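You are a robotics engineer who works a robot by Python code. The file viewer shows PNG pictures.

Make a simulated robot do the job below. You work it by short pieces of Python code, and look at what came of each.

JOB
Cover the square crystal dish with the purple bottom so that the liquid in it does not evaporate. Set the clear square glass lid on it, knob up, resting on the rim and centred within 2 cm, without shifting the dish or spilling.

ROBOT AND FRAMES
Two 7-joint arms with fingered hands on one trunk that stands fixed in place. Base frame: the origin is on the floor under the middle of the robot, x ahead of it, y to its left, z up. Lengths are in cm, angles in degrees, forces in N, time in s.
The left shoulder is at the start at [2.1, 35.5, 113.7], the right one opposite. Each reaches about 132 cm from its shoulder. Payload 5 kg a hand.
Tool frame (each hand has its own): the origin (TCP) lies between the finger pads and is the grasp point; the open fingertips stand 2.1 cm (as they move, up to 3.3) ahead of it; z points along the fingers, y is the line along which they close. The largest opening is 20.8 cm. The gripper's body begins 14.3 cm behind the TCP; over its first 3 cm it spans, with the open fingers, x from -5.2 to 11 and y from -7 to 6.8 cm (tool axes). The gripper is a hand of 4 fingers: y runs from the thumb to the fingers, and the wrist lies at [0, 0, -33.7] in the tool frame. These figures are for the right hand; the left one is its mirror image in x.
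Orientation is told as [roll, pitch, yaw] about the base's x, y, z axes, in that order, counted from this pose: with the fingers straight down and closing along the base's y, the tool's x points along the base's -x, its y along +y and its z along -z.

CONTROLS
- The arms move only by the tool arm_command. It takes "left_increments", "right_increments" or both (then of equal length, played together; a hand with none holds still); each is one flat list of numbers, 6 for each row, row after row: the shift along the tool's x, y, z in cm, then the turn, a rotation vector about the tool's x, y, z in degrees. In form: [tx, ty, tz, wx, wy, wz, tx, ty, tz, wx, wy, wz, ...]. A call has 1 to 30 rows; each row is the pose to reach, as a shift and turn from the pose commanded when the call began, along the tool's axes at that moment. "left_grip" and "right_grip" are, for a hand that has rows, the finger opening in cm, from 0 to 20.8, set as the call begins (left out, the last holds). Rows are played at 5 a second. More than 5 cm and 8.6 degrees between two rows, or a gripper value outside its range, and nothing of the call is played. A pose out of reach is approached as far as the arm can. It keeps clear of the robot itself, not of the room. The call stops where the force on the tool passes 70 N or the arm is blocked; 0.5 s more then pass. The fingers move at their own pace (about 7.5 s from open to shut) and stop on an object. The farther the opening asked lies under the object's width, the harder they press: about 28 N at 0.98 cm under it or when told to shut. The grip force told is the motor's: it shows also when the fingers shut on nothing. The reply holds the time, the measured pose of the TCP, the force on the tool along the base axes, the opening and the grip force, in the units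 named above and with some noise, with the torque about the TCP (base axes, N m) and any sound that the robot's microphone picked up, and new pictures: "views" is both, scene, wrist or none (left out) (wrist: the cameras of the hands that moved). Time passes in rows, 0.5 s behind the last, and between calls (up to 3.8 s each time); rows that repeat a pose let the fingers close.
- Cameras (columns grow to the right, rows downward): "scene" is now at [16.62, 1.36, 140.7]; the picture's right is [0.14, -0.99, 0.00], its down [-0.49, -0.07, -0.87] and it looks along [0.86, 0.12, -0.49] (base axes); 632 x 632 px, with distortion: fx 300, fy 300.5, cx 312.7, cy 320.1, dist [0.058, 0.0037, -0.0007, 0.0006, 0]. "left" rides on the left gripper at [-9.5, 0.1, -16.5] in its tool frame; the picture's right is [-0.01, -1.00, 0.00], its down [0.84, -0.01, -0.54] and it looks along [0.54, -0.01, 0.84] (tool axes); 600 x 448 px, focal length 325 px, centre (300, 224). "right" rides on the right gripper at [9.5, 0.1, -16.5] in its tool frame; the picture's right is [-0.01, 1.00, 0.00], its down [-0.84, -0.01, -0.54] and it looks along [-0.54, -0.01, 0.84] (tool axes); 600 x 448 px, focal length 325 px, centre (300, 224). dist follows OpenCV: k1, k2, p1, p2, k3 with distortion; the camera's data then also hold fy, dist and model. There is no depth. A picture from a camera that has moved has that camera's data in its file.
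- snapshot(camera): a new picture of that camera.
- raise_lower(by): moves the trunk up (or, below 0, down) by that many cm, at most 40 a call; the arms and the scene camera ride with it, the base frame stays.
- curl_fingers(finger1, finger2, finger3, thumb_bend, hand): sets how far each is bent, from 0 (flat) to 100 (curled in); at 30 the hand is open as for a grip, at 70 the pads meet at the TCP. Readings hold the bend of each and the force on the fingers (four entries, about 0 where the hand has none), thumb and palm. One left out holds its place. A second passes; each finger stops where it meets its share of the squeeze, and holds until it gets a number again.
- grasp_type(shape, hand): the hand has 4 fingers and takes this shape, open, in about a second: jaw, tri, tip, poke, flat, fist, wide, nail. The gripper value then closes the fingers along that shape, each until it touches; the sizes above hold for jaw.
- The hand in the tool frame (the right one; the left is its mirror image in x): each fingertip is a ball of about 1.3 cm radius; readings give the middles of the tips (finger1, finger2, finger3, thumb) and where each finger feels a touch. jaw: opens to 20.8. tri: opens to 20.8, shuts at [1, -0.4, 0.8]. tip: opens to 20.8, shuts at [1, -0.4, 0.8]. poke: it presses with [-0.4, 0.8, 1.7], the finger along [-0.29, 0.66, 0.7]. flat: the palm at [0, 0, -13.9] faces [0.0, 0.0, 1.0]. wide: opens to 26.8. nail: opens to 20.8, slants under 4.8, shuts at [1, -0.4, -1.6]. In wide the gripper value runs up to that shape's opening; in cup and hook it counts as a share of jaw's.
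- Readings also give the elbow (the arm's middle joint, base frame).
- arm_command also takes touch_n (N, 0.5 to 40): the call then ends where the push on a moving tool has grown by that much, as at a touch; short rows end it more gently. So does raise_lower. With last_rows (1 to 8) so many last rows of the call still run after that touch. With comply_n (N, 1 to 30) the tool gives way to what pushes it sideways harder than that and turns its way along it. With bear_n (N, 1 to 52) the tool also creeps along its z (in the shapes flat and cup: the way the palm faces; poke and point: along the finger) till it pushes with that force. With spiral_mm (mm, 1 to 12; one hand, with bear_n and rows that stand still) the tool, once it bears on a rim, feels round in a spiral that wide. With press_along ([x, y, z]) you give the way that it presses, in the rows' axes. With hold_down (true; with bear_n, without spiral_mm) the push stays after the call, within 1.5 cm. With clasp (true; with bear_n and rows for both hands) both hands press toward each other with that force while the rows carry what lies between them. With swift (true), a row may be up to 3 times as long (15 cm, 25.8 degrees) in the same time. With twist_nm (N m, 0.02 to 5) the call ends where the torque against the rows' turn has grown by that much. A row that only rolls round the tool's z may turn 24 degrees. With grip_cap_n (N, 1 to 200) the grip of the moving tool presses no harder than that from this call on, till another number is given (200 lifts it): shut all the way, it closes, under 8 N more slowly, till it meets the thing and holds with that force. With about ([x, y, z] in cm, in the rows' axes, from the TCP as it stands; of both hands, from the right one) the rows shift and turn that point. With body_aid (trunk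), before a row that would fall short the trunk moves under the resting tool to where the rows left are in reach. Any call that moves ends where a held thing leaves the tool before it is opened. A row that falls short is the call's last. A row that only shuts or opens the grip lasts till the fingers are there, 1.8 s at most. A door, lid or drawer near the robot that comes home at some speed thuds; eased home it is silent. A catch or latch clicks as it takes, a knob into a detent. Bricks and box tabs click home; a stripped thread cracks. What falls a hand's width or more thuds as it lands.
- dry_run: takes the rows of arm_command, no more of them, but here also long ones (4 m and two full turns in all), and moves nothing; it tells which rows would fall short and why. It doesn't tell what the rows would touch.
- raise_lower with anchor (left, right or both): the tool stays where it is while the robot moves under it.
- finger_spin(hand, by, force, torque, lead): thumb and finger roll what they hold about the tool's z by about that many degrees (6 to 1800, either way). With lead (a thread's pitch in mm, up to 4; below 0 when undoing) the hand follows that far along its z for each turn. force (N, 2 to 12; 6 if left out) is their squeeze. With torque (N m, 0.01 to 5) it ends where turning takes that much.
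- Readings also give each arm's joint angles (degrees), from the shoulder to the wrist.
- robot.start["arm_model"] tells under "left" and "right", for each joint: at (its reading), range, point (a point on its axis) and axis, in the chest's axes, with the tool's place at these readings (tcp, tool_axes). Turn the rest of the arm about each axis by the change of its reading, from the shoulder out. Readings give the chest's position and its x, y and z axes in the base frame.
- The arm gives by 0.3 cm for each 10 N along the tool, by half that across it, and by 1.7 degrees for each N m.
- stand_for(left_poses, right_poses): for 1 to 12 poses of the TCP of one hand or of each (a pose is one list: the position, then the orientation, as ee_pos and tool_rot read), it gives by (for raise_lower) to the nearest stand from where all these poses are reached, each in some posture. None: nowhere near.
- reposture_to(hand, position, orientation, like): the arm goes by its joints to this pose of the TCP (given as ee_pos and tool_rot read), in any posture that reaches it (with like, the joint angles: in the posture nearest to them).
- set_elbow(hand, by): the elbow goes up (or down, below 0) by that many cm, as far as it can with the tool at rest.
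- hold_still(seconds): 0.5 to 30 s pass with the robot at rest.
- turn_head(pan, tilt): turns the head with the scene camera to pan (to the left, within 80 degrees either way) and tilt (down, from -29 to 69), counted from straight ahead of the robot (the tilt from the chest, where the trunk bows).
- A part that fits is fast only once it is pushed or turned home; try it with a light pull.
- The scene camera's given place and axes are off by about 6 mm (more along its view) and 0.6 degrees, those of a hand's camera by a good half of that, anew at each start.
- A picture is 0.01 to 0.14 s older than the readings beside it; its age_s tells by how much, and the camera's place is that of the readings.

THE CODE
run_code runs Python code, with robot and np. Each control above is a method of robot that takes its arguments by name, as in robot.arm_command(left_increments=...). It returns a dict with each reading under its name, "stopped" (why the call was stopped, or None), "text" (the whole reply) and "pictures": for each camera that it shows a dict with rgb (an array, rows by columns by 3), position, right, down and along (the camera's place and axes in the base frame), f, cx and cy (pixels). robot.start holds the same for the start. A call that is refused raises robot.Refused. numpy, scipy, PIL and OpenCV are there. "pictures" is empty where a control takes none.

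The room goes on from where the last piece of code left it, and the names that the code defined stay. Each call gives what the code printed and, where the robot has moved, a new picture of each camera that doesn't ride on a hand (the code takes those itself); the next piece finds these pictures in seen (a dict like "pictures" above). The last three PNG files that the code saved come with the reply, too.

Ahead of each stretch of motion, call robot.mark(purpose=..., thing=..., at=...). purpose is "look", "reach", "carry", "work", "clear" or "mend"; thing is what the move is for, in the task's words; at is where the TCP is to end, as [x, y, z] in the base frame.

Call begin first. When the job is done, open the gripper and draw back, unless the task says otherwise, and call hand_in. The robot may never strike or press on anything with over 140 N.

Request:
begin()

```text
The code runs in /workdir/runs/start0.
time: 0.0
left_ee_pos: [73.86, 32.04, 96.41]
left_tool_rot: [0.0, -0.1, 4.1]
left_ft_force: [-0.5, 0.0, -0.3]
left_torque: [0.05, -0.03, 0.01]
left_opening: 20.75
left_finger_force: 0.1
left_shape: jaw
left_bend: [30.0, 30.0, 30.0, 30.0]
left_finger forces: [0.0, 0.1, 0.0, 0.1, 0.0, 0.1]
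left_fingertips: [[-2.9, 11.65, 0.79], [2.91, 11.71, 0.74], [2.94, -11.69, 0.78], [-2.8, -11.67, 0.8]]
left_joint angles: [90.5, 39.3, -71.5, 91.6, -89.2, 108.6, -33.4]
left_elbow: [43.83, 65.13, 115.21]
right_ee_pos: [64.9, -18.62, 104.77]
right_tool_rot: [0.0, 0.0, 4.0]
right_ft_force: [-1.1, -0.6, -0.9]
right_torque: [-0.01, -0.01, -0.02]
right_opening: 20.81
right_finger_force: 0.0
right_shape: jaw
right_bend: [30.0, 30.0, 30.0, 30.0]
right_finger forces: [0.0, 0.0, 0.1, 0.0, 0.1, 0.0]
right_fingertips: [[2.88, 11.67, 0.9], [-2.88, 11.62, 0.91], [-2.96, -11.6, 0.88], [2.88, -11.7, 0.78]]
right_joint angles: [112.3, 32.8, -90.7, 98.6, -69.8, 98.2, 153.1]
right_elbow: [43.5, -59.82, 130.47]
trunk travel left (down, up): [-51.4, 10.7]
chest position: [0.12, -0.01, 113.68]
chest axes: [[1.0, 0.0, -0.0035], [0.0, 1.0, 0.0], [0.0035, 0.0, 1.0]]
head pan, tilt: [8.2, 29.7]
at 0 s; pictures: scene
```

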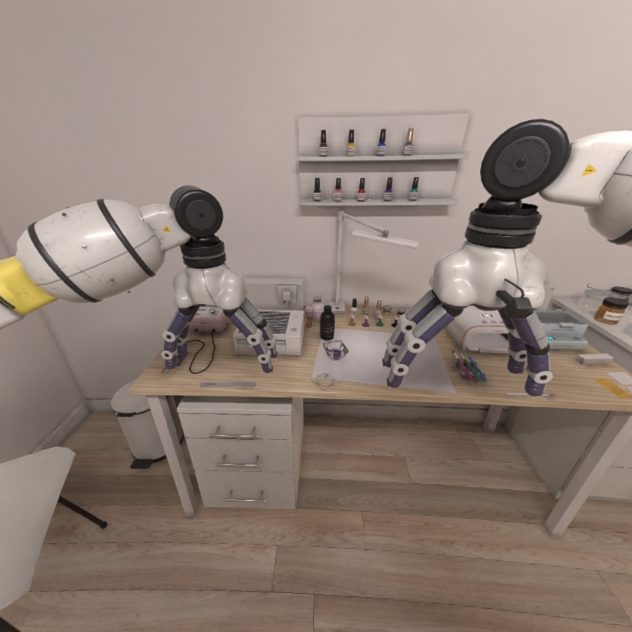

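```python
from PIL import Image
import cv2, json
print(robot.start.keys())
print(robot.start['arm_model'])
P={}
for c in ['scene','left','right']:
    r=robot.snapshot(camera=c)
    p=r['pictures'][c]; P[c]=p
    print({k:v for k,v in p.items() if k!='rgb'})
im=Image.fromarray(P['scene']['rgb']).crop((290,300,400,410)).resize((990,990),Image.BICUBIC); im.save('a.png')
Image.fromarray(P['left']['rgb']).resize((1200,896),Image.BICUBIC).save('b.png')
Image.fromarray(P['right']['rgb']).resize((1200,896),Image.BICUBIC).save('c.png')
```

```text
dict_keys(['stopped', 'text', 'time', 'left_ee_pos', 'left_tool_rot', 'left_ft_force', 'left_torque', 'left_opening', 'left_finger_force', 'left_shape', 'left_bend', 'left_finger forces', 'left_fingertips', 'left_joint angles', 'left_elbow', 'right_ee_pos', 'right_tool_rot', 'right_ft_force', 'right_torque', 'right_opening', 'right_finger_force', 'right_shape', 'right_bend', 'right_finger forces', 'right_fingertips', 'right_joint angles', 'right_elbow', 'trunk travel left (down, up)', 'chest position', 'chest axes', 'head pan, tilt', 'pictures', 'arm_model'])
{'left': {'at': [90.45, 39.33, -71.5, 91.64, -89.24, 108.65, -33.42], 'range': [[-66.0, 170.0], [-23.0, 147.0], [-147.0, 147.0], [2.0, 144.0], [-164.0, 164.0], [-115.0, 115.0], [-172.0, 172.0]], 'point': [[2.0, 26.86, 0.0], [2.0, 35.53, 0.0], [13.83, 45.22, 0.09], [43.65, 65.1, 1.51], [55.26, 56.07, 6.41], [73.69, 32.03, 16.7], [73.71, 32.03, 11.2]], 'axis': [[0.0, -1.0, 0.0], [-0.0079, 0.0, 1.0], [-0.7735, -0.6337, -0.0061], [0.2085, -0.2455, -0.9467], [-0.5761, 0.7514, -0.3217], [0.793, 0.6092, 0.0027], [-0.0034, 0.0, 1.0]], 'slides': [False, False, False, False, False, False, False], 'tcp': [73.8, 32.03, -17.02], 'tool_axes': [[-0.9974, -0.0717, -0.0034], [-0.0717, 0.9974, -0.0003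], [0.0034, 0.0, -1.0]]}, 'right': {'at': [112.34, 32.84, -90.74, 98.63, -69.79, 98.19, 153.05], 'range': [[-66.0, 170.0], [-23.0, 147.0], [-147.0, 147.0], [2.0, 144.0], [-164.0, 164.0], [-115.0, 115.0], [-172.0, 172.0]], 'point': [[2.0, -26.86, 0.0], [2.0, -35.53, 0.0], [13.89, -43.82, 4.88], [43.49, -60.04, 16.99], [52.41, -47.84, 20.44], [64.7, -18.67, 25.05], [64.72, -18.67, 19.55]], 'axis': [[0.0, -1.0, 0.0], [0.3801, 0.0, -0.925], [0.7772, -0.5423, 0.3193], [-0.3735, 0.0109, 0.9276], [0.3842, 0.912, 0.144], [-0.9214, 0.3886, -0.0031], [0.0035, 0.0002, -1.0]], 'slides': [False, False, False, False, False, False, False], 'tcp': [64.82, -18.66, -8.67], 'tool_axes': [[-0.9975, -0.0711, -0.0035], [-0.0711, 0.9975, 0.0], [0.0035, 0.0002, -1.0]]}}
{'position': array([ 16.62,   1.36, 140.7 ]), 'right': array([ 0.1425, -0.9898,  0.    ]), 'down': array([-0.4898, -0.0705, -0.869 ]), 'along': array([ 0.8601,  0.1238, -0.4949]), 'f': 300.0, 'cx': 312.7, 'cy': 320.1, 'fy': 300.5, 'dist': array([ 0.058 ,  0.0037, -0.0007,  0.0006,  0.    ]), 'model': 'radial', 'age_s': 0.033}
{'position': array([ 83.42,  32.88, 112.85]), 'right': array([ 0.086 , -0.9963,  0.    ]), 'down': array([-0.8397, -0.0724,  0.5383]), 'along': array([-0.5363, -0.0463, -0.8427]), 'f': 324.7, 'cx': 300.0, 'cy': 224.0, 'age_s': 0.032}
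{'position': array([ 55.38, -19.17, 121.3 ]), 'right': array([-5.630e-02,  9.984e-01, -3.000e-04]), 'down': array([0.8423, 0.0476, 0.5369]), 'along': array([ 0.5361,  0.0299, -0.8437]), 'f': 324.7, 'cx': 300.0, 'cy': 224.0, 'age_s': 0.022}
at 0 s; pictures: a.png, b.png, c.png
```

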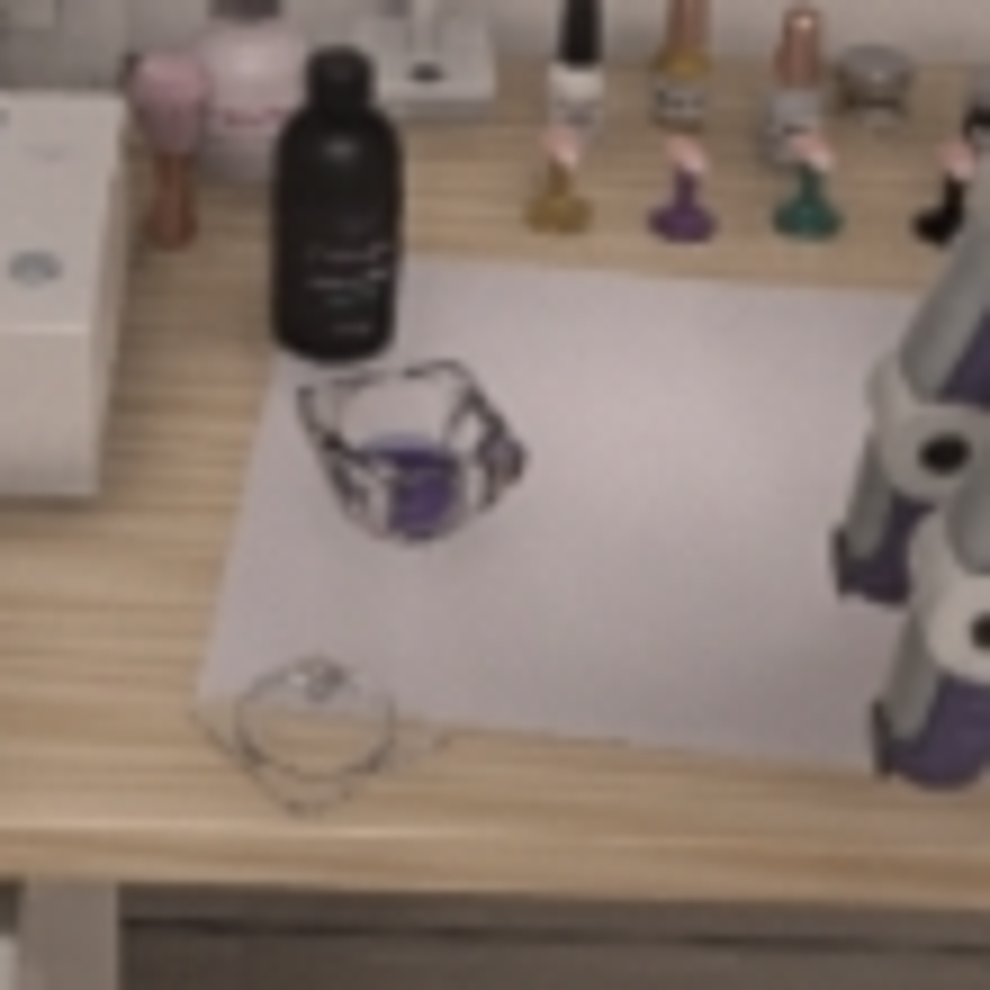

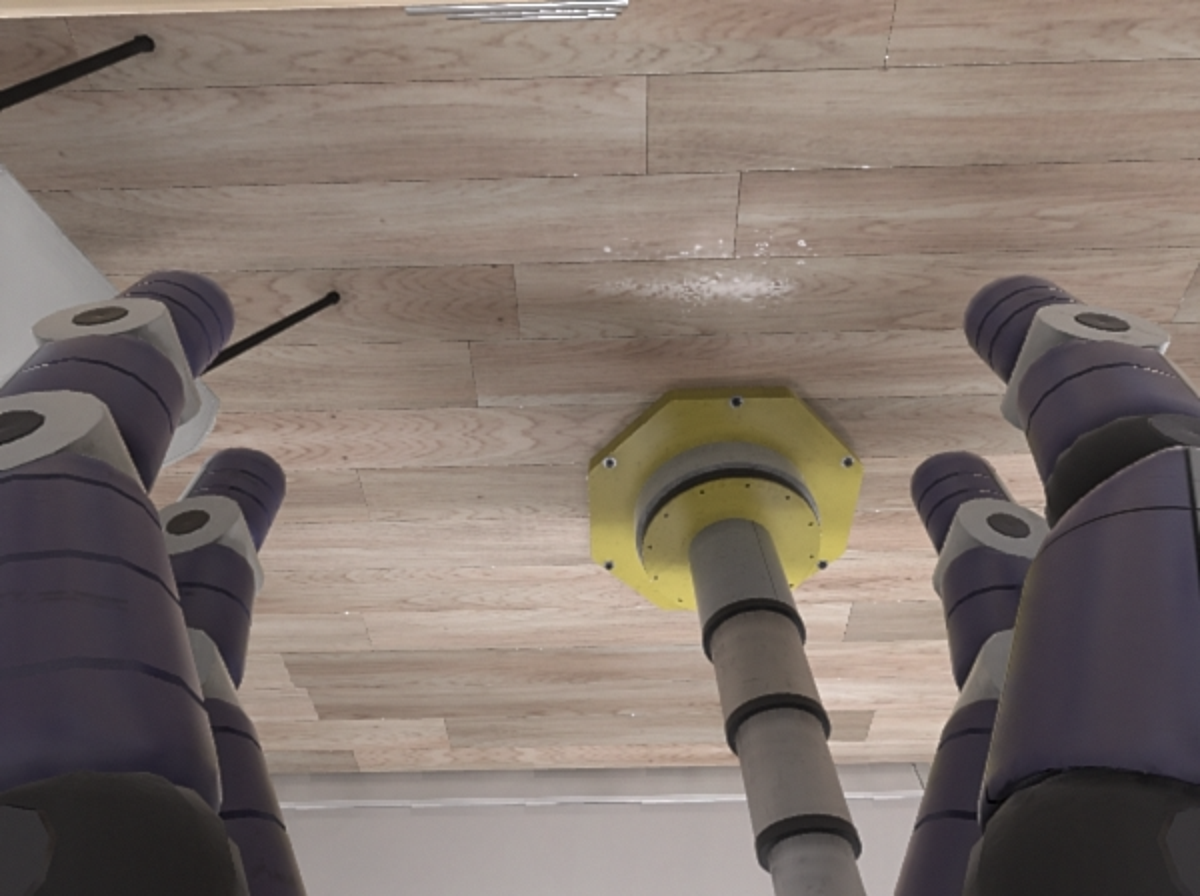

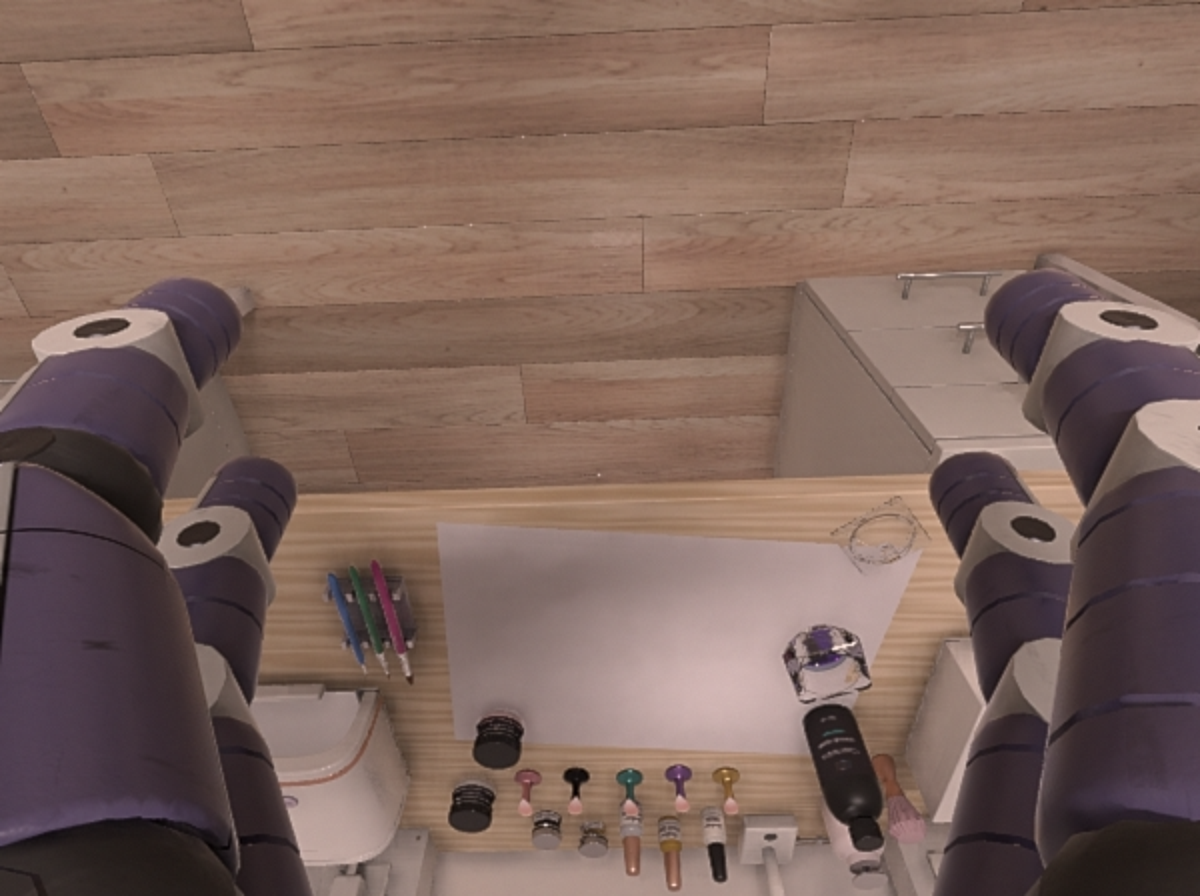

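```python
def avg(c,n=6):
    ps=[robot.snapshot(camera=c)['pictures'][c] for i in range(n)]
    p=dict(ps[-1]); p['rgb']=np.mean([q['rgb'].astype(float) for q in ps],0).round().astype(np.uint8)
    for k in ['position','right','down','along']: p[k]=np.mean([q[k] for q in ps],0)
    return p
from PIL import ImageDraw
def zoom(p,box,s,name,pts=None,grid=10,lines=None,contrast=False):
    x0,y0,x1,y1=box
    a=p['rgb'][y0:y1,x0:x1]
    if contrast:
        lo,hi=np.percentile(a,[0.5,99.7]); a=np.clip((a-lo)/(hi-lo)*255,0,255).astype(np.uint8)
    im=Image.fromarray(a).resize(((x1-x0)*s,(y1-y0)*s),Image.LANCZOS)
    d=ImageDraw.Draw(im)
    f=lambda u,v:((u-x0+0.5)*s,(v-y0+0.5)*s)
    if grid:
        for x in range(-(-x0//grid)*grid,x1,grid):
            X=f(x,0)[0]; d.line([X,0,X,10],fill=(255,0,0)); d.text((X+2,10),str(x),fill=(255,0,0))
        for y in range(-(-y0//grid)*grid,y1,grid):
            Y=f(0,y)[1]; d.line([0,Y,10,Y],fill=(255,0,0)); d.text((12,Y-5),str(y),fill=(255,0,0))
    if pts is not None:
        for u,v in pts:
            X,Y=f(u,v); d.ellipse([X-3,Y-3,X+3,Y+3],outline=(0,255,0))
    if lines is not None:
        for L in lines:
            d.line([f(u,v) for u,v in L],fill=(0,255,0))
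    im.save(name)
def ray(p,u,v):
    if 'dist' in p and p['dist'] is not None:
        K=np.array([[p['f'],0,p['cx']],[0,p.get('fy',p['f']),p['cy']],[0,0,1]])
        x,y=cv2.undistortPoints(np.array([[[u,v]]],float),K,np.array(p['dist']))[0,0]
    else: x=(u-p['cx'])/p['f']; y=(v-p['cy'])/p['f']
    d=p['along']+x*p['right']+y*p['down']
    return np.array(p['position']),d/np.linalg.norm(d)
def proj(p,X):
    X=np.atleast_2d(X)-p['position']
    c=np.stack([X@p['right'],X@p['down'],X@p['along']],1)
    K=np.array([[p['f'],0,p['cx']],[0,p.get('fy',p['f']),p['cy']],[0,0,1]])
    return cv2.projectPoints(c,np.zeros(3),np.zeros(3),K,np.array(p.get('dist',np.zeros(5))))[0][:,0]
def tri(rs):
    A=np.zeros((3,3));b=np.zeros(3)
    for o,d in rs:
        M=np.eye(3)-np.outer(d,d);A+=M;b+=M@o
    X=np.linalg.solve(A,b)
    return X.round(2),[round(float(np.linalg.norm(np.cross(X-o,d))),2) for o,d in rs]
def onz(p,u,v,z):
    o,d=ray(p,u,v); return (o+d*(z-o[2])/d[2]).round(2)
S0=avg('scene');R0=avg('right')
zoom(S0,(300,330,370,400),14,'a.png',contrast=True)
zoom(R0,(405,235,475,300),14,'b.png',contrast=True)
zoom(R0,(380,300,450,365),14,'c.png',contrast=True)
```

```text
at 0 s; pictures: a.png, b.png, c.png
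```

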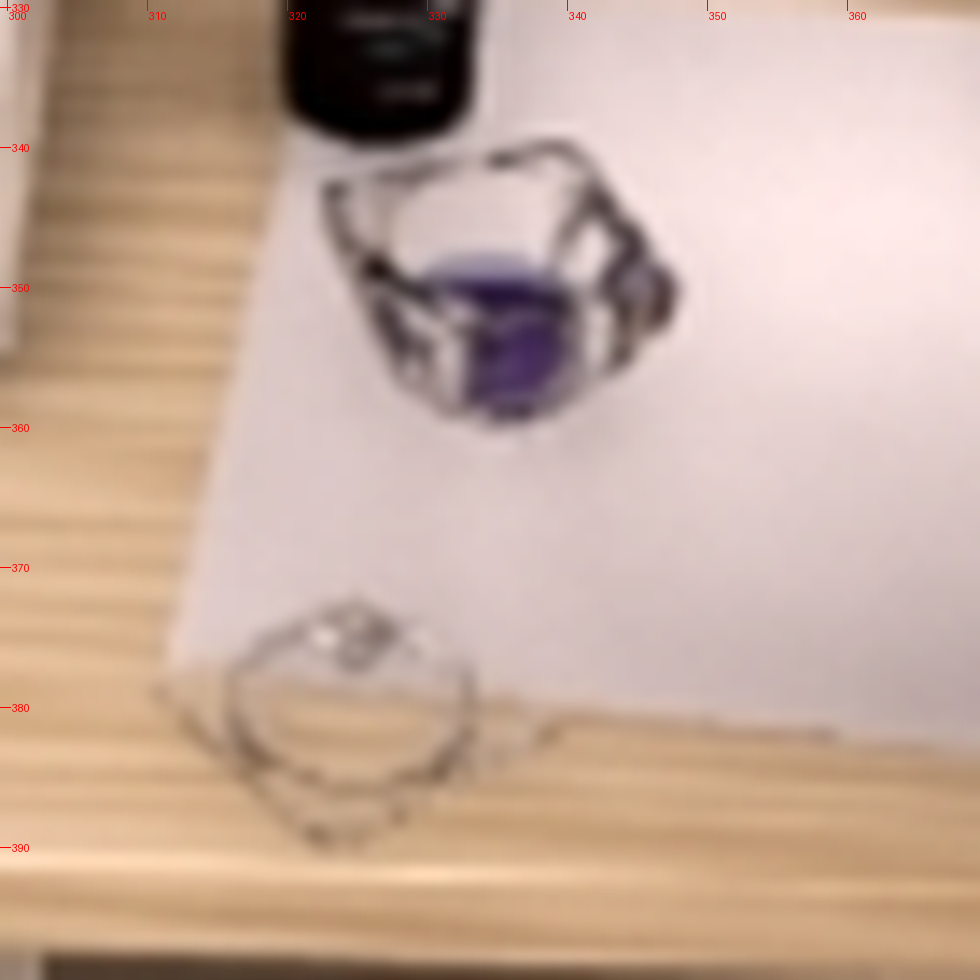

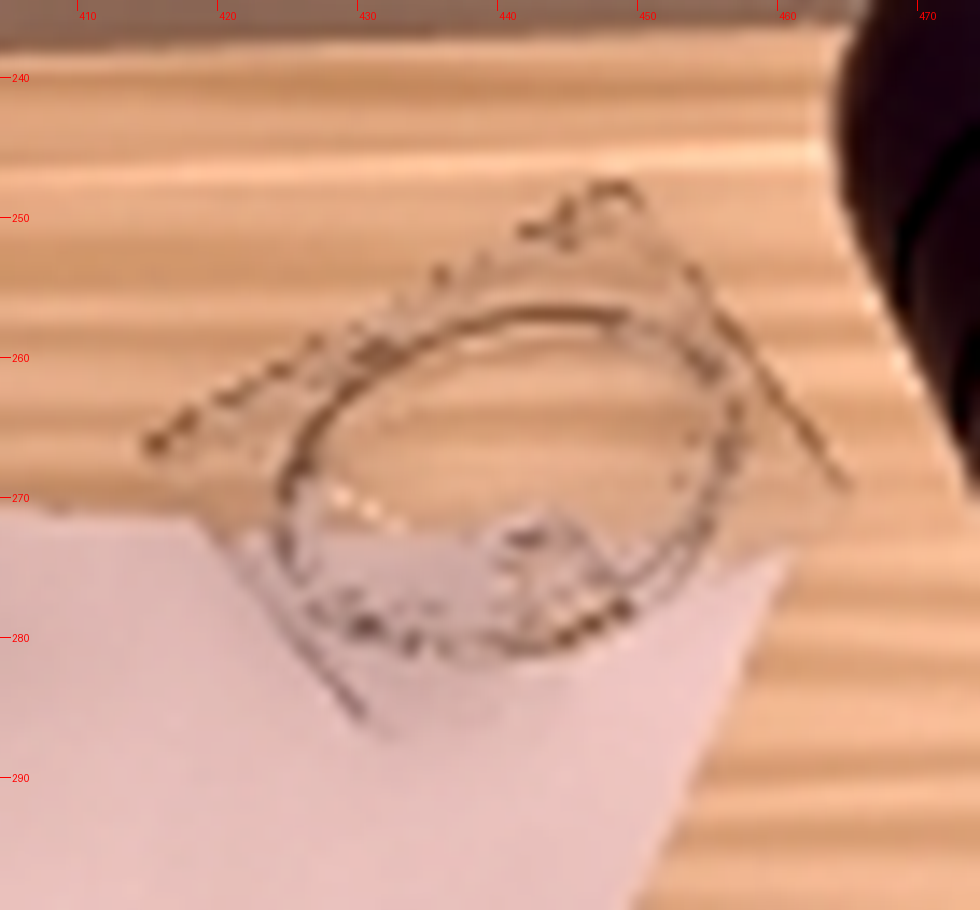

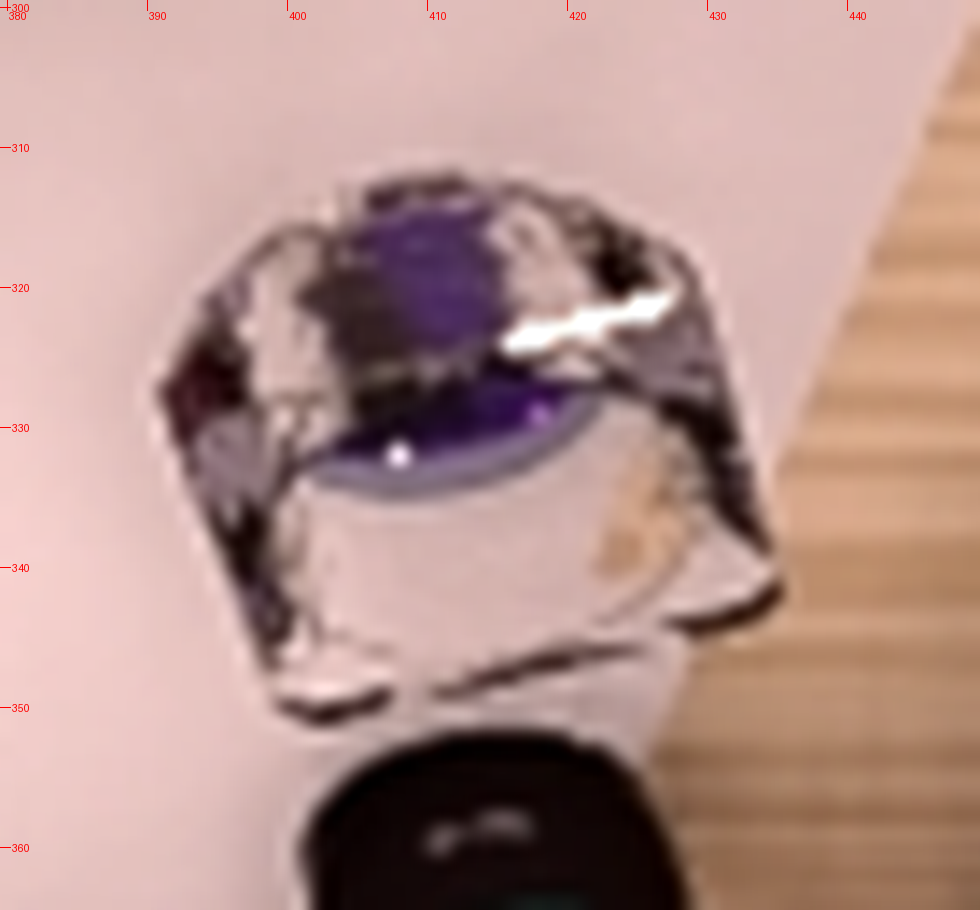

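```python
pairs={'matNL':((311.3,377.2),(461,273.6)),'matNR':((455,392),(219.3,261)),
'lidN':((323,389.3),(448.7,247.8)),'lidR':((339.3,381.7),(415,266.3)),'lidL':((310.3,378.5),(465.3,269.5)),
'knob':((324.7,374.7),(444,275.7)),
'dishFL':((323,342.7),(435.3,342)),'dishFR':((339.3,339.8),(400.7,350.8)),'dishNR':((348,350.3),(391,327.3)),
'gold':((351.5,323.2),(362.7,387.7)),'green':((379.2,324),(314.3,388.3)),'bottletop':((327.3,306.5),(433.7,420))}
for k,(a,b) in pairs.items(): print(k,tri([ray(S0,*a),ray(R0,*b)]))
zoom(S0,(270,270,480,420),5,'a.png',grid=20)
zoom(R0,(200,230,480,448),4,'b.png',grid=20)
```

```text
matNL (array([93.9 , 13.07, 74.67]), [0.39, 0.39])
matNR (array([ 94.23, -32.26,  73.98]), [0.3, 0.3])
lidN (array([87.53,  8.42, 75.63]), [0.3, 0.3])
lidR (array([92.05,  3.64, 75.46]), [0.36, 0.36])
lidL (array([92.46, 13.17, 75.25]), [0.34, 0.34])
knob (array([92.44,  8.43, 77.36]), [0.28, 0.28])
dishFL (array([108.22,  10.75,  79.08]), [0.29, 0.29])
dishFR (array([112.59,   5.01,  78.09]), [0.33, 0.33])
dishNR (array([105.43,   1.45,  78.4 ]), [0.14, 0.14])
gold (array([132.06,   0.76,  74.57]), [0.4, 0.4])
green (array([133.42, -11.22,  74.35]), [0.38, 0.38])
bottletop (array([119.72,  10.49,  88.22]), [0.3, 0.3])
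at 0 s; pictures: a.png, b.png
```

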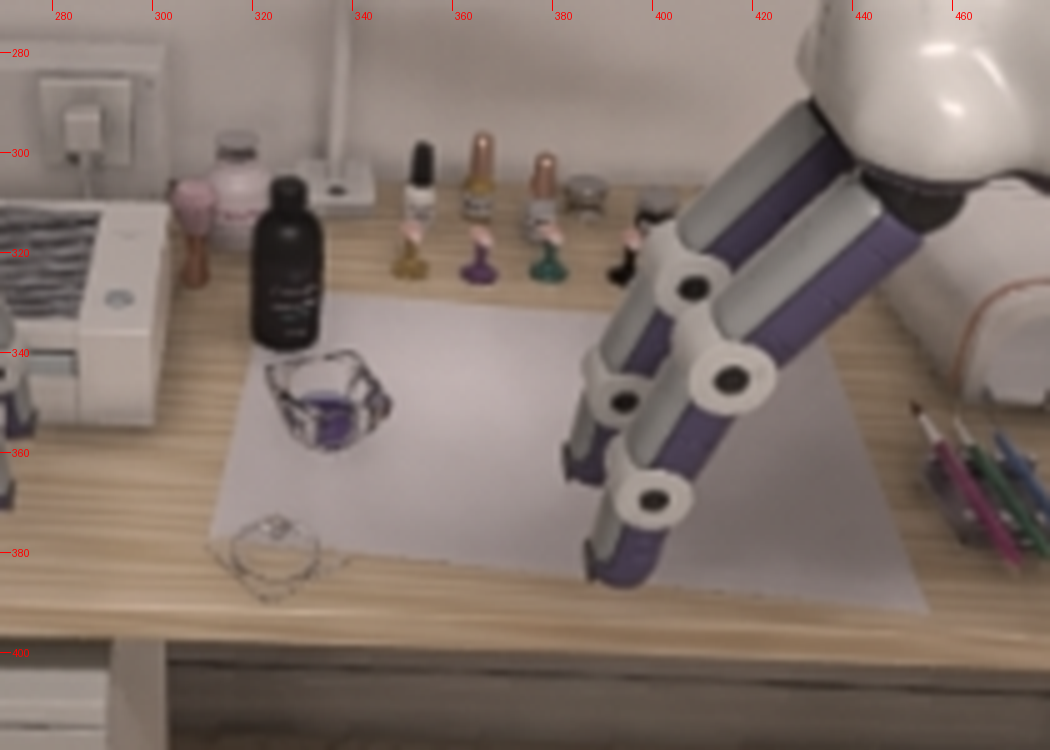

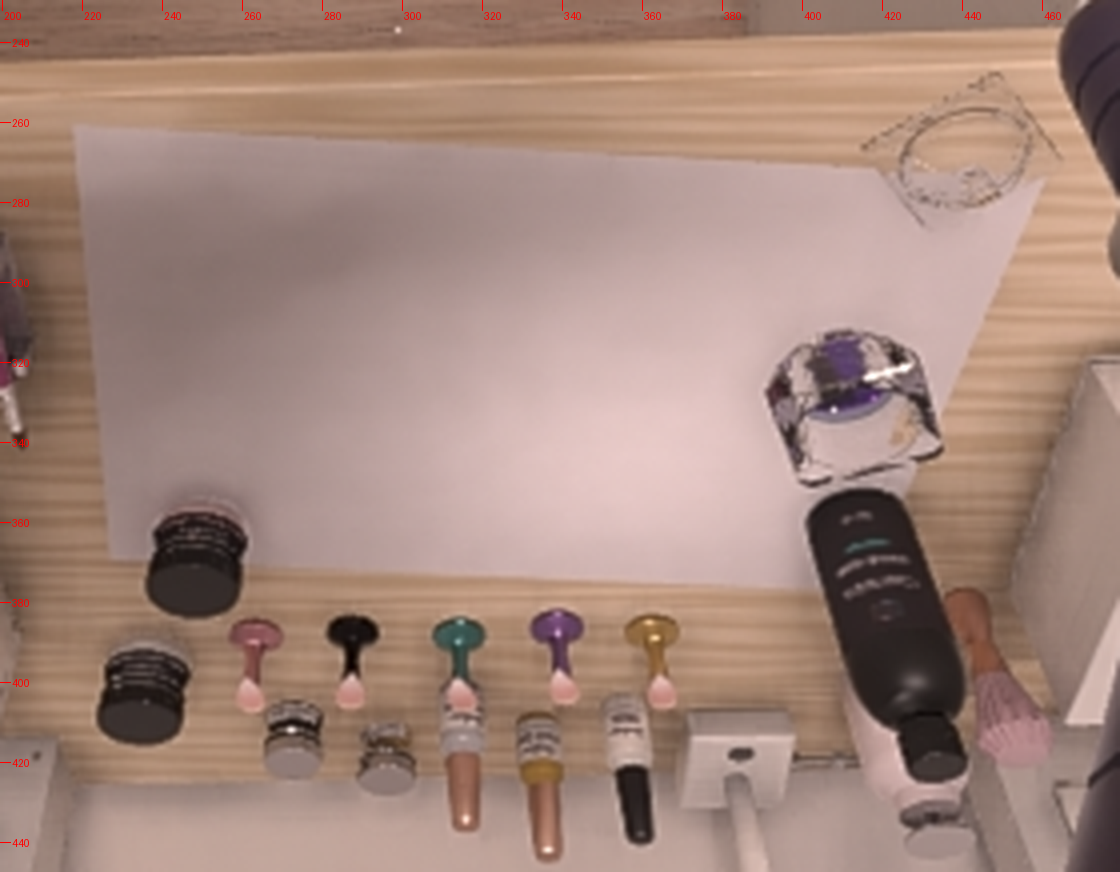

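```python
from scipy.spatial.transform import Rotation as Rot, Slerp
B=np.diag([-1.,1,-1])
def Rm(rpy): return Rot.from_euler('xyz',rpy,degrees=True).as_matrix()@B
def rpy(R): return Rot.from_matrix(R@B).as_euler('xyz',degrees=True)
def rows(p0,R0_,poses):
    out=[]
    for p,R in poses:
        out+=list(R0_.T@(np.array(p)-p0))+list(Rot.from_matrix(R0_.T@R).as_rotvec(degrees=True))
    return [float(x) for x in out]
print(Rm([0,-35,30]).round(2))
print('box',onz(S0,301,354.3,74.5),[onz(S0,302,336.3,z) for z in (80,82,84)],onz(R0,487,320.5,74.5),onz(R0,473,320.5,74.5))
print('lampbase',onz(S0,336,310,76))
for uv in [(341,213),(353,234),(386,233),(418,245)]:
    o,d=ray(S0,*uv); print(uv,[(o+d*(x-o[0])/d[0]).round(0) for x in (110,120,130,145)])
p0=np.array(robot.start['right_ee_pos']);Rs=Rm(robot.start['right_tool_rot'])
for t in (25,30,35,40):
    r=robot.dry_run(right_increments=rows(p0,Rs,[([86,4.5,90],Rm([0,-t,33])),([93,8.8,78.5],Rm([0,-t,33])),([107.5,6.5,87],Rm([0,-t,18])),([107.5,6.5,82.5],Rm([0,-t,18]))]))
    print(t,r['text'])
zoom(S0,(280,190,440,330),6,'a.png',grid=20)
```

```text
[[-0.71 -0.5   0.5 ]
 [-0.41  0.87  0.29]
 [-0.57  0.   -0.82]]
box [105.69  18.57  74.5 ] [array([109.46,  18.76,  80.  ]), array([106.4 ,  18.19,  82.  ]), array([103.34,  17.61,  84.  ])] [106.95  23.17  74.5 ] [107.11  20.22  74.5 ]
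lampbase [139.93   8.21  76.  ]
(341, 213) [array([110.,   6., 124.]), array([120.,   7., 122.]), array([130.,   7., 120.]), array([145.,   8., 118.])]
(353, 234) [array([110.,   2., 118.]), array([120.,   3., 116.]), array([130.,   3., 113.]), array([145.,   3., 109.])]
(386, 233) [array([110.,  -7., 119.]), array([120.,  -8., 116.]), array([130.,  -9., 114.]), array([145., -10., 110.])]
(418, 245) [array([110., -17., 115.]), array([120., -19., 113.]), array([130., -21., 110.]), array([145., -24., 106.])]
25 right hand would fall short: row 3, 4 (row 3: the arm would meet the robot's body; short by 1.3 cm and 1.0 degrees; no clear posture reaches the last pose from here; it does with the tool turned by [25.0, -14.0, 9.0] degrees about the base axes; with body_aid the robot looks for a place from which the rows are in reach)
right fingertips at the last pose, as now bent (base frame): [[101.7, 16.9, 80.5], [106.7, 18.5, 82.9], [113.9, -3.6, 82.9], [108.9, -5.3, 80.5]]
30 every row is in reach
right fingertips at the last pose, as now bent (base frame): [[101.9, 16.9, 80.3], [106.7, 18.5, 83.2], [113.9, -3.6, 83.2], [109.1, -5.3, 80.3]]
35 every row is in reach
right fingertips at the last pose, as now bent (base frame): [[102.1, 17.0, 80.1], [106.6, 18.4, 83.4], [113.8, -3.6, 83.4], [109.2, -5.2, 80.2]]
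40 every row is in reach
right fingertips at the last pose, as now bent (base frame): [[102.3, 17.0, 79.9], [106.5, 18.4, 83.7], [113.7, -3.6, 83.7], [109.4, -5.1, 80.0]]
at 0 s; pictures: scene, a.png
```

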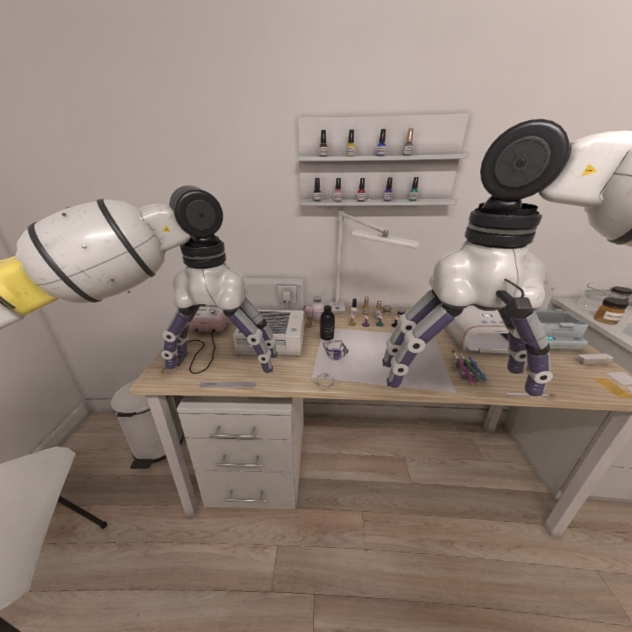

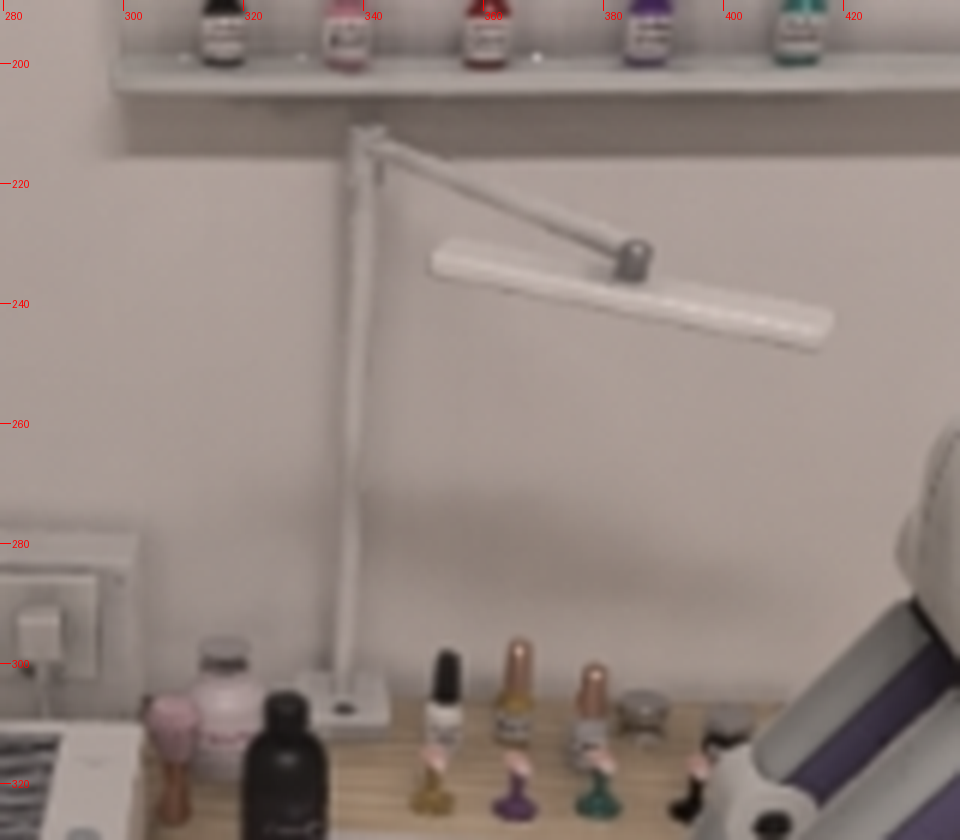

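```python
robot.mark(purpose='reach',thing='clear square glass lid',at=[93,8.8,78.6])
r=robot.grasp_type(shape='tip',hand='right'); print(r['text'])
p=robot.snapshot(camera='right')['pictures']['right']; Image.fromarray(p['rgb']).save('a.png')
```

```text
time: 0.9
left_ee_pos: [73.86, 32.04, 96.41]
left_tool_rot: [0.0, -0.1, 4.1]
left_ft_force: [0.7, -0.1, 0.6]
left_torque: [0.01, 0.0, 0.01]
left_opening: 20.75
left_finger_force: 0.0
left_shape: jaw
left_bend: [30.0, 30.0, 30.0, 30.0]
left_finger forces: [0.0, 0.0, 0.0, 0.0, 0.1, 0.0]
left_fingertips: [[-2.9, 11.65, 0.79], [2.91, 11.71, 0.74], [2.94, -11.69, 0.78], [-2.8, -11.67, 0.8]]
left_joint angles: [90.5, 39.3, -71.5, 91.6, -89.2, 108.6, -33.4]
left_elbow: [43.83, 65.13, 115.21]
right_ee_pos: [64.9, -18.62, 104.76]
right_tool_rot: [0.0, 0.0, 4.0]
right_ft_force: [-0.8, 0.6, -0.8]
right_torque: [0.0, -0.02, -0.02]
right_opening: 20.81
right_finger_force: 0.0
right_shape: tip
right_bend: [30.0, 30.0, 30.0, 30.0]
right_finger forces: [0.0, 0.0, 0.0, 0.0, 0.0, 0.1]
right_fingertips: [[2.88, 11.67, 0.9], [-2.88, 11.62, 0.91], [-2.96, -11.6, 0.88], [2.88, -11.7, 0.78]]
right_joint angles: [112.3, 32.8, -90.7, 98.6, -69.8, 98.2, 153.1]
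right_elbow: [43.5, -59.82, 130.47]
trunk travel left (down, up): [-51.4, 10.7]
chest position: [0.12, -0.01, 113.68]
chest axes: [[1.0, 0.0, -0.0036], [0.0, 1.0, 0.0], [0.0036, 0.0, 1.0]]
head pan, tilt: [8.2, 29.7]
at 1 s; pictures: scene, a.png
```

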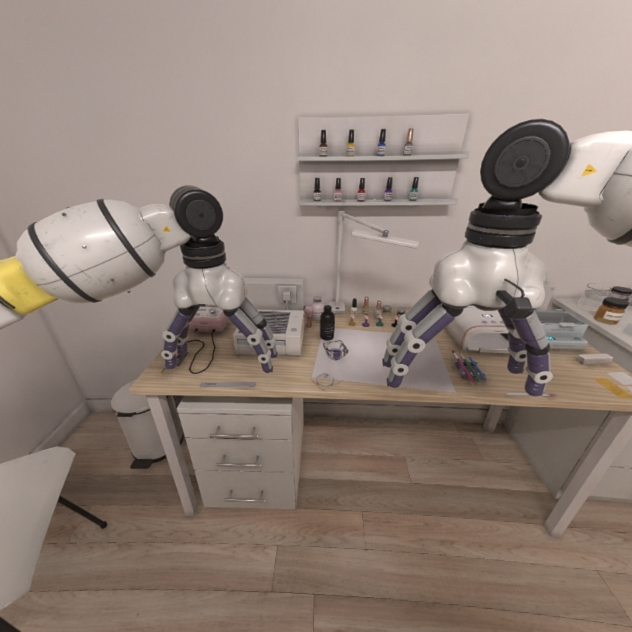

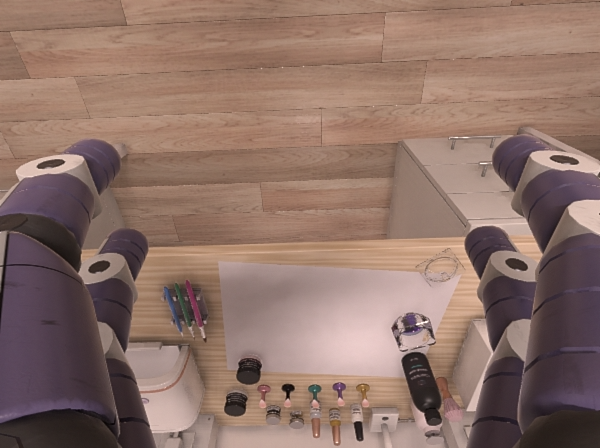

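```python
cur=[p0.copy(),Rm([0,0,4.0])]
def show(r):
    print('stopped',r['stopped'])
    for l in r['text'].split('\n'):
        if not l.startswith(('left_','chest axes','head','trunk')): print(l)
def path(p1,R1,n,via=None,ease=True):
    pa,Ra=cur; p1=np.array(p1,float)
    sl=Slerp([0,1],Rot.from_matrix([Ra,R1])); out=[]
    for i in range(1,n+1):
        t=i/n; s=t*t*(3-2*t) if ease else t
        p=pa+(p1-pa)*s if via is None else (1-s)**2*pa+2*s*(1-s)*np.array(via)+s*s*p1
        out.append((p,sl(s).as_matrix()))
    return out
def go(poses,**kw):
    r=robot.arm_command(right_increments=rows(cur[0],cur[1],poses),**kw)
    if r['stopped'] is None: cur[0],cur[1]=np.array(poses[-1][0],float),poses[-1][1]
    else: cur[0],cur[1]=np.array(r['right_ee_pos']),Rm(r['right_tool_rot'])
    show(r); return r
ps=path([90,6.8,87],Rm([0,-33,30]),20,via=[83,0,98])
d=robot.dry_run(right_increments=rows(cur[0],cur[1],ps)); print(d['text'])
if 'every row' in d['text']:
    robot.mark(purpose='reach',thing='clear square glass lid',at=[90,6.8,87])
    r=go(ps,right_grip=6)
    R1=avg('right'); Image.fromarray(R1['rgb']).resize((1200,896),Image.LANCZOS).save('a.png')
    print(robot.snapshot(camera='right')['text'])
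```

```text
every row is in reach
right fingertips at the last pose, as now bent (base frame): [[82.4, 15.9, 84.7], [86.6, 18.3, 87.8], [98.3, -1.8, 87.8], [94.1, -4.3, 84.7]]
stopped None
time: 5.4
right_ee_pos: [89.81, 6.84, 87.09]
right_tool_rot: [0.1, -33.0, 30.0]
right_ft_force: [0.0, 0.3, 0.2]
right_torque: [0.01, 0.0, -0.01]
right_opening: 5.96
right_finger_force: 0.1
right_shape: tip
right_bend: [59.0, 59.0, 59.0, 58.0]
right_finger forces: [0.1, 0.0, 0.0, 0.0, 0.0, 0.0]
right_fingertips: [[2.85, 4.16, 0.87], [-2.95, 4.18, 0.87], [-2.92, -4.13, 0.92], [2.94, -4.24, 0.81]]
right_joint angles: [96.2, 13.9, -96.8, 81.4, -105.4, 60.0, 133.6]
right_elbow: [52.22, -44.14, 118.42]
right joints allow a turn about the tool's z of: [40.0, -300.0]
chest position: [-0.07, -0.07, 113.56]
taken
at 5 s; pictures: scene, a.png
```

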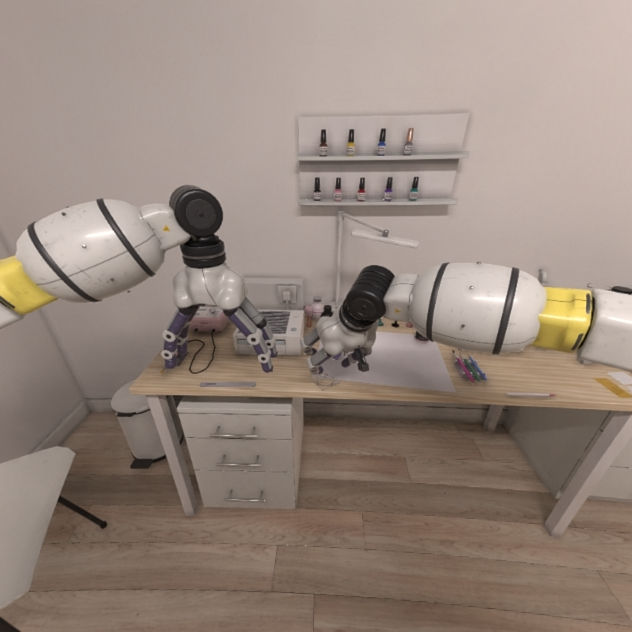

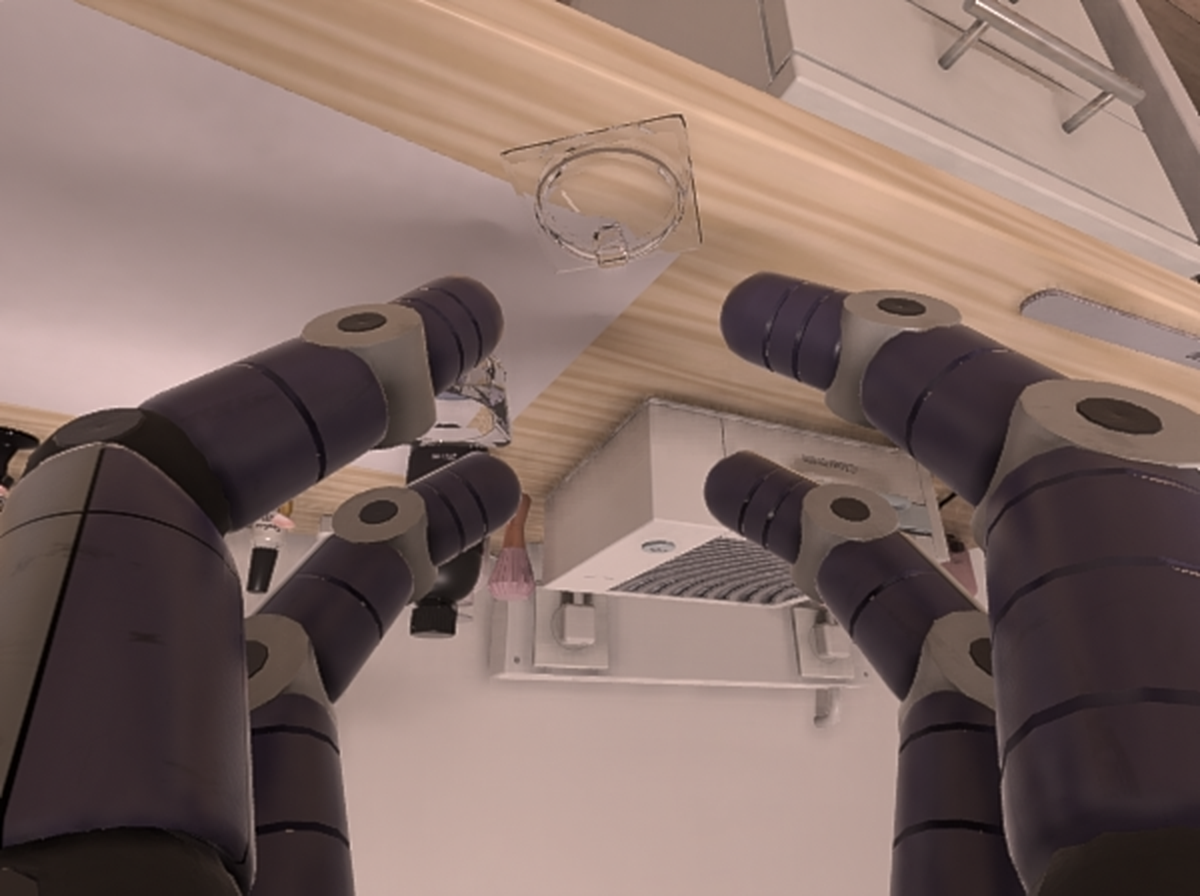

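```python
R1=avg('right',10)
print({k:v for k,v in R1.items() if k!='rgb'})
zoom(R1,(245,50,360,145),10,'a.png',contrast=True)
zoom(R1,(285,100,325,140),24,'b.png',contrast=True,grid=5)
zoom(R1,(195,165,275,240),12,'c.png',contrast=True)
```

```text
{'position': array([75.17, -1.69, 95.69]), 'right': array([-0.4907,  0.8713,  0.0098]), 'down': array([0.3647, 0.1951, 0.9104]), 'along': array([ 0.7913,  0.4503, -0.4136]), 'f': 324.7, 'cx': 300.0, 'cy': 224.0, 'age_s': 0.034}
at 5 s; pictures: a.png, b.png, c.png
```

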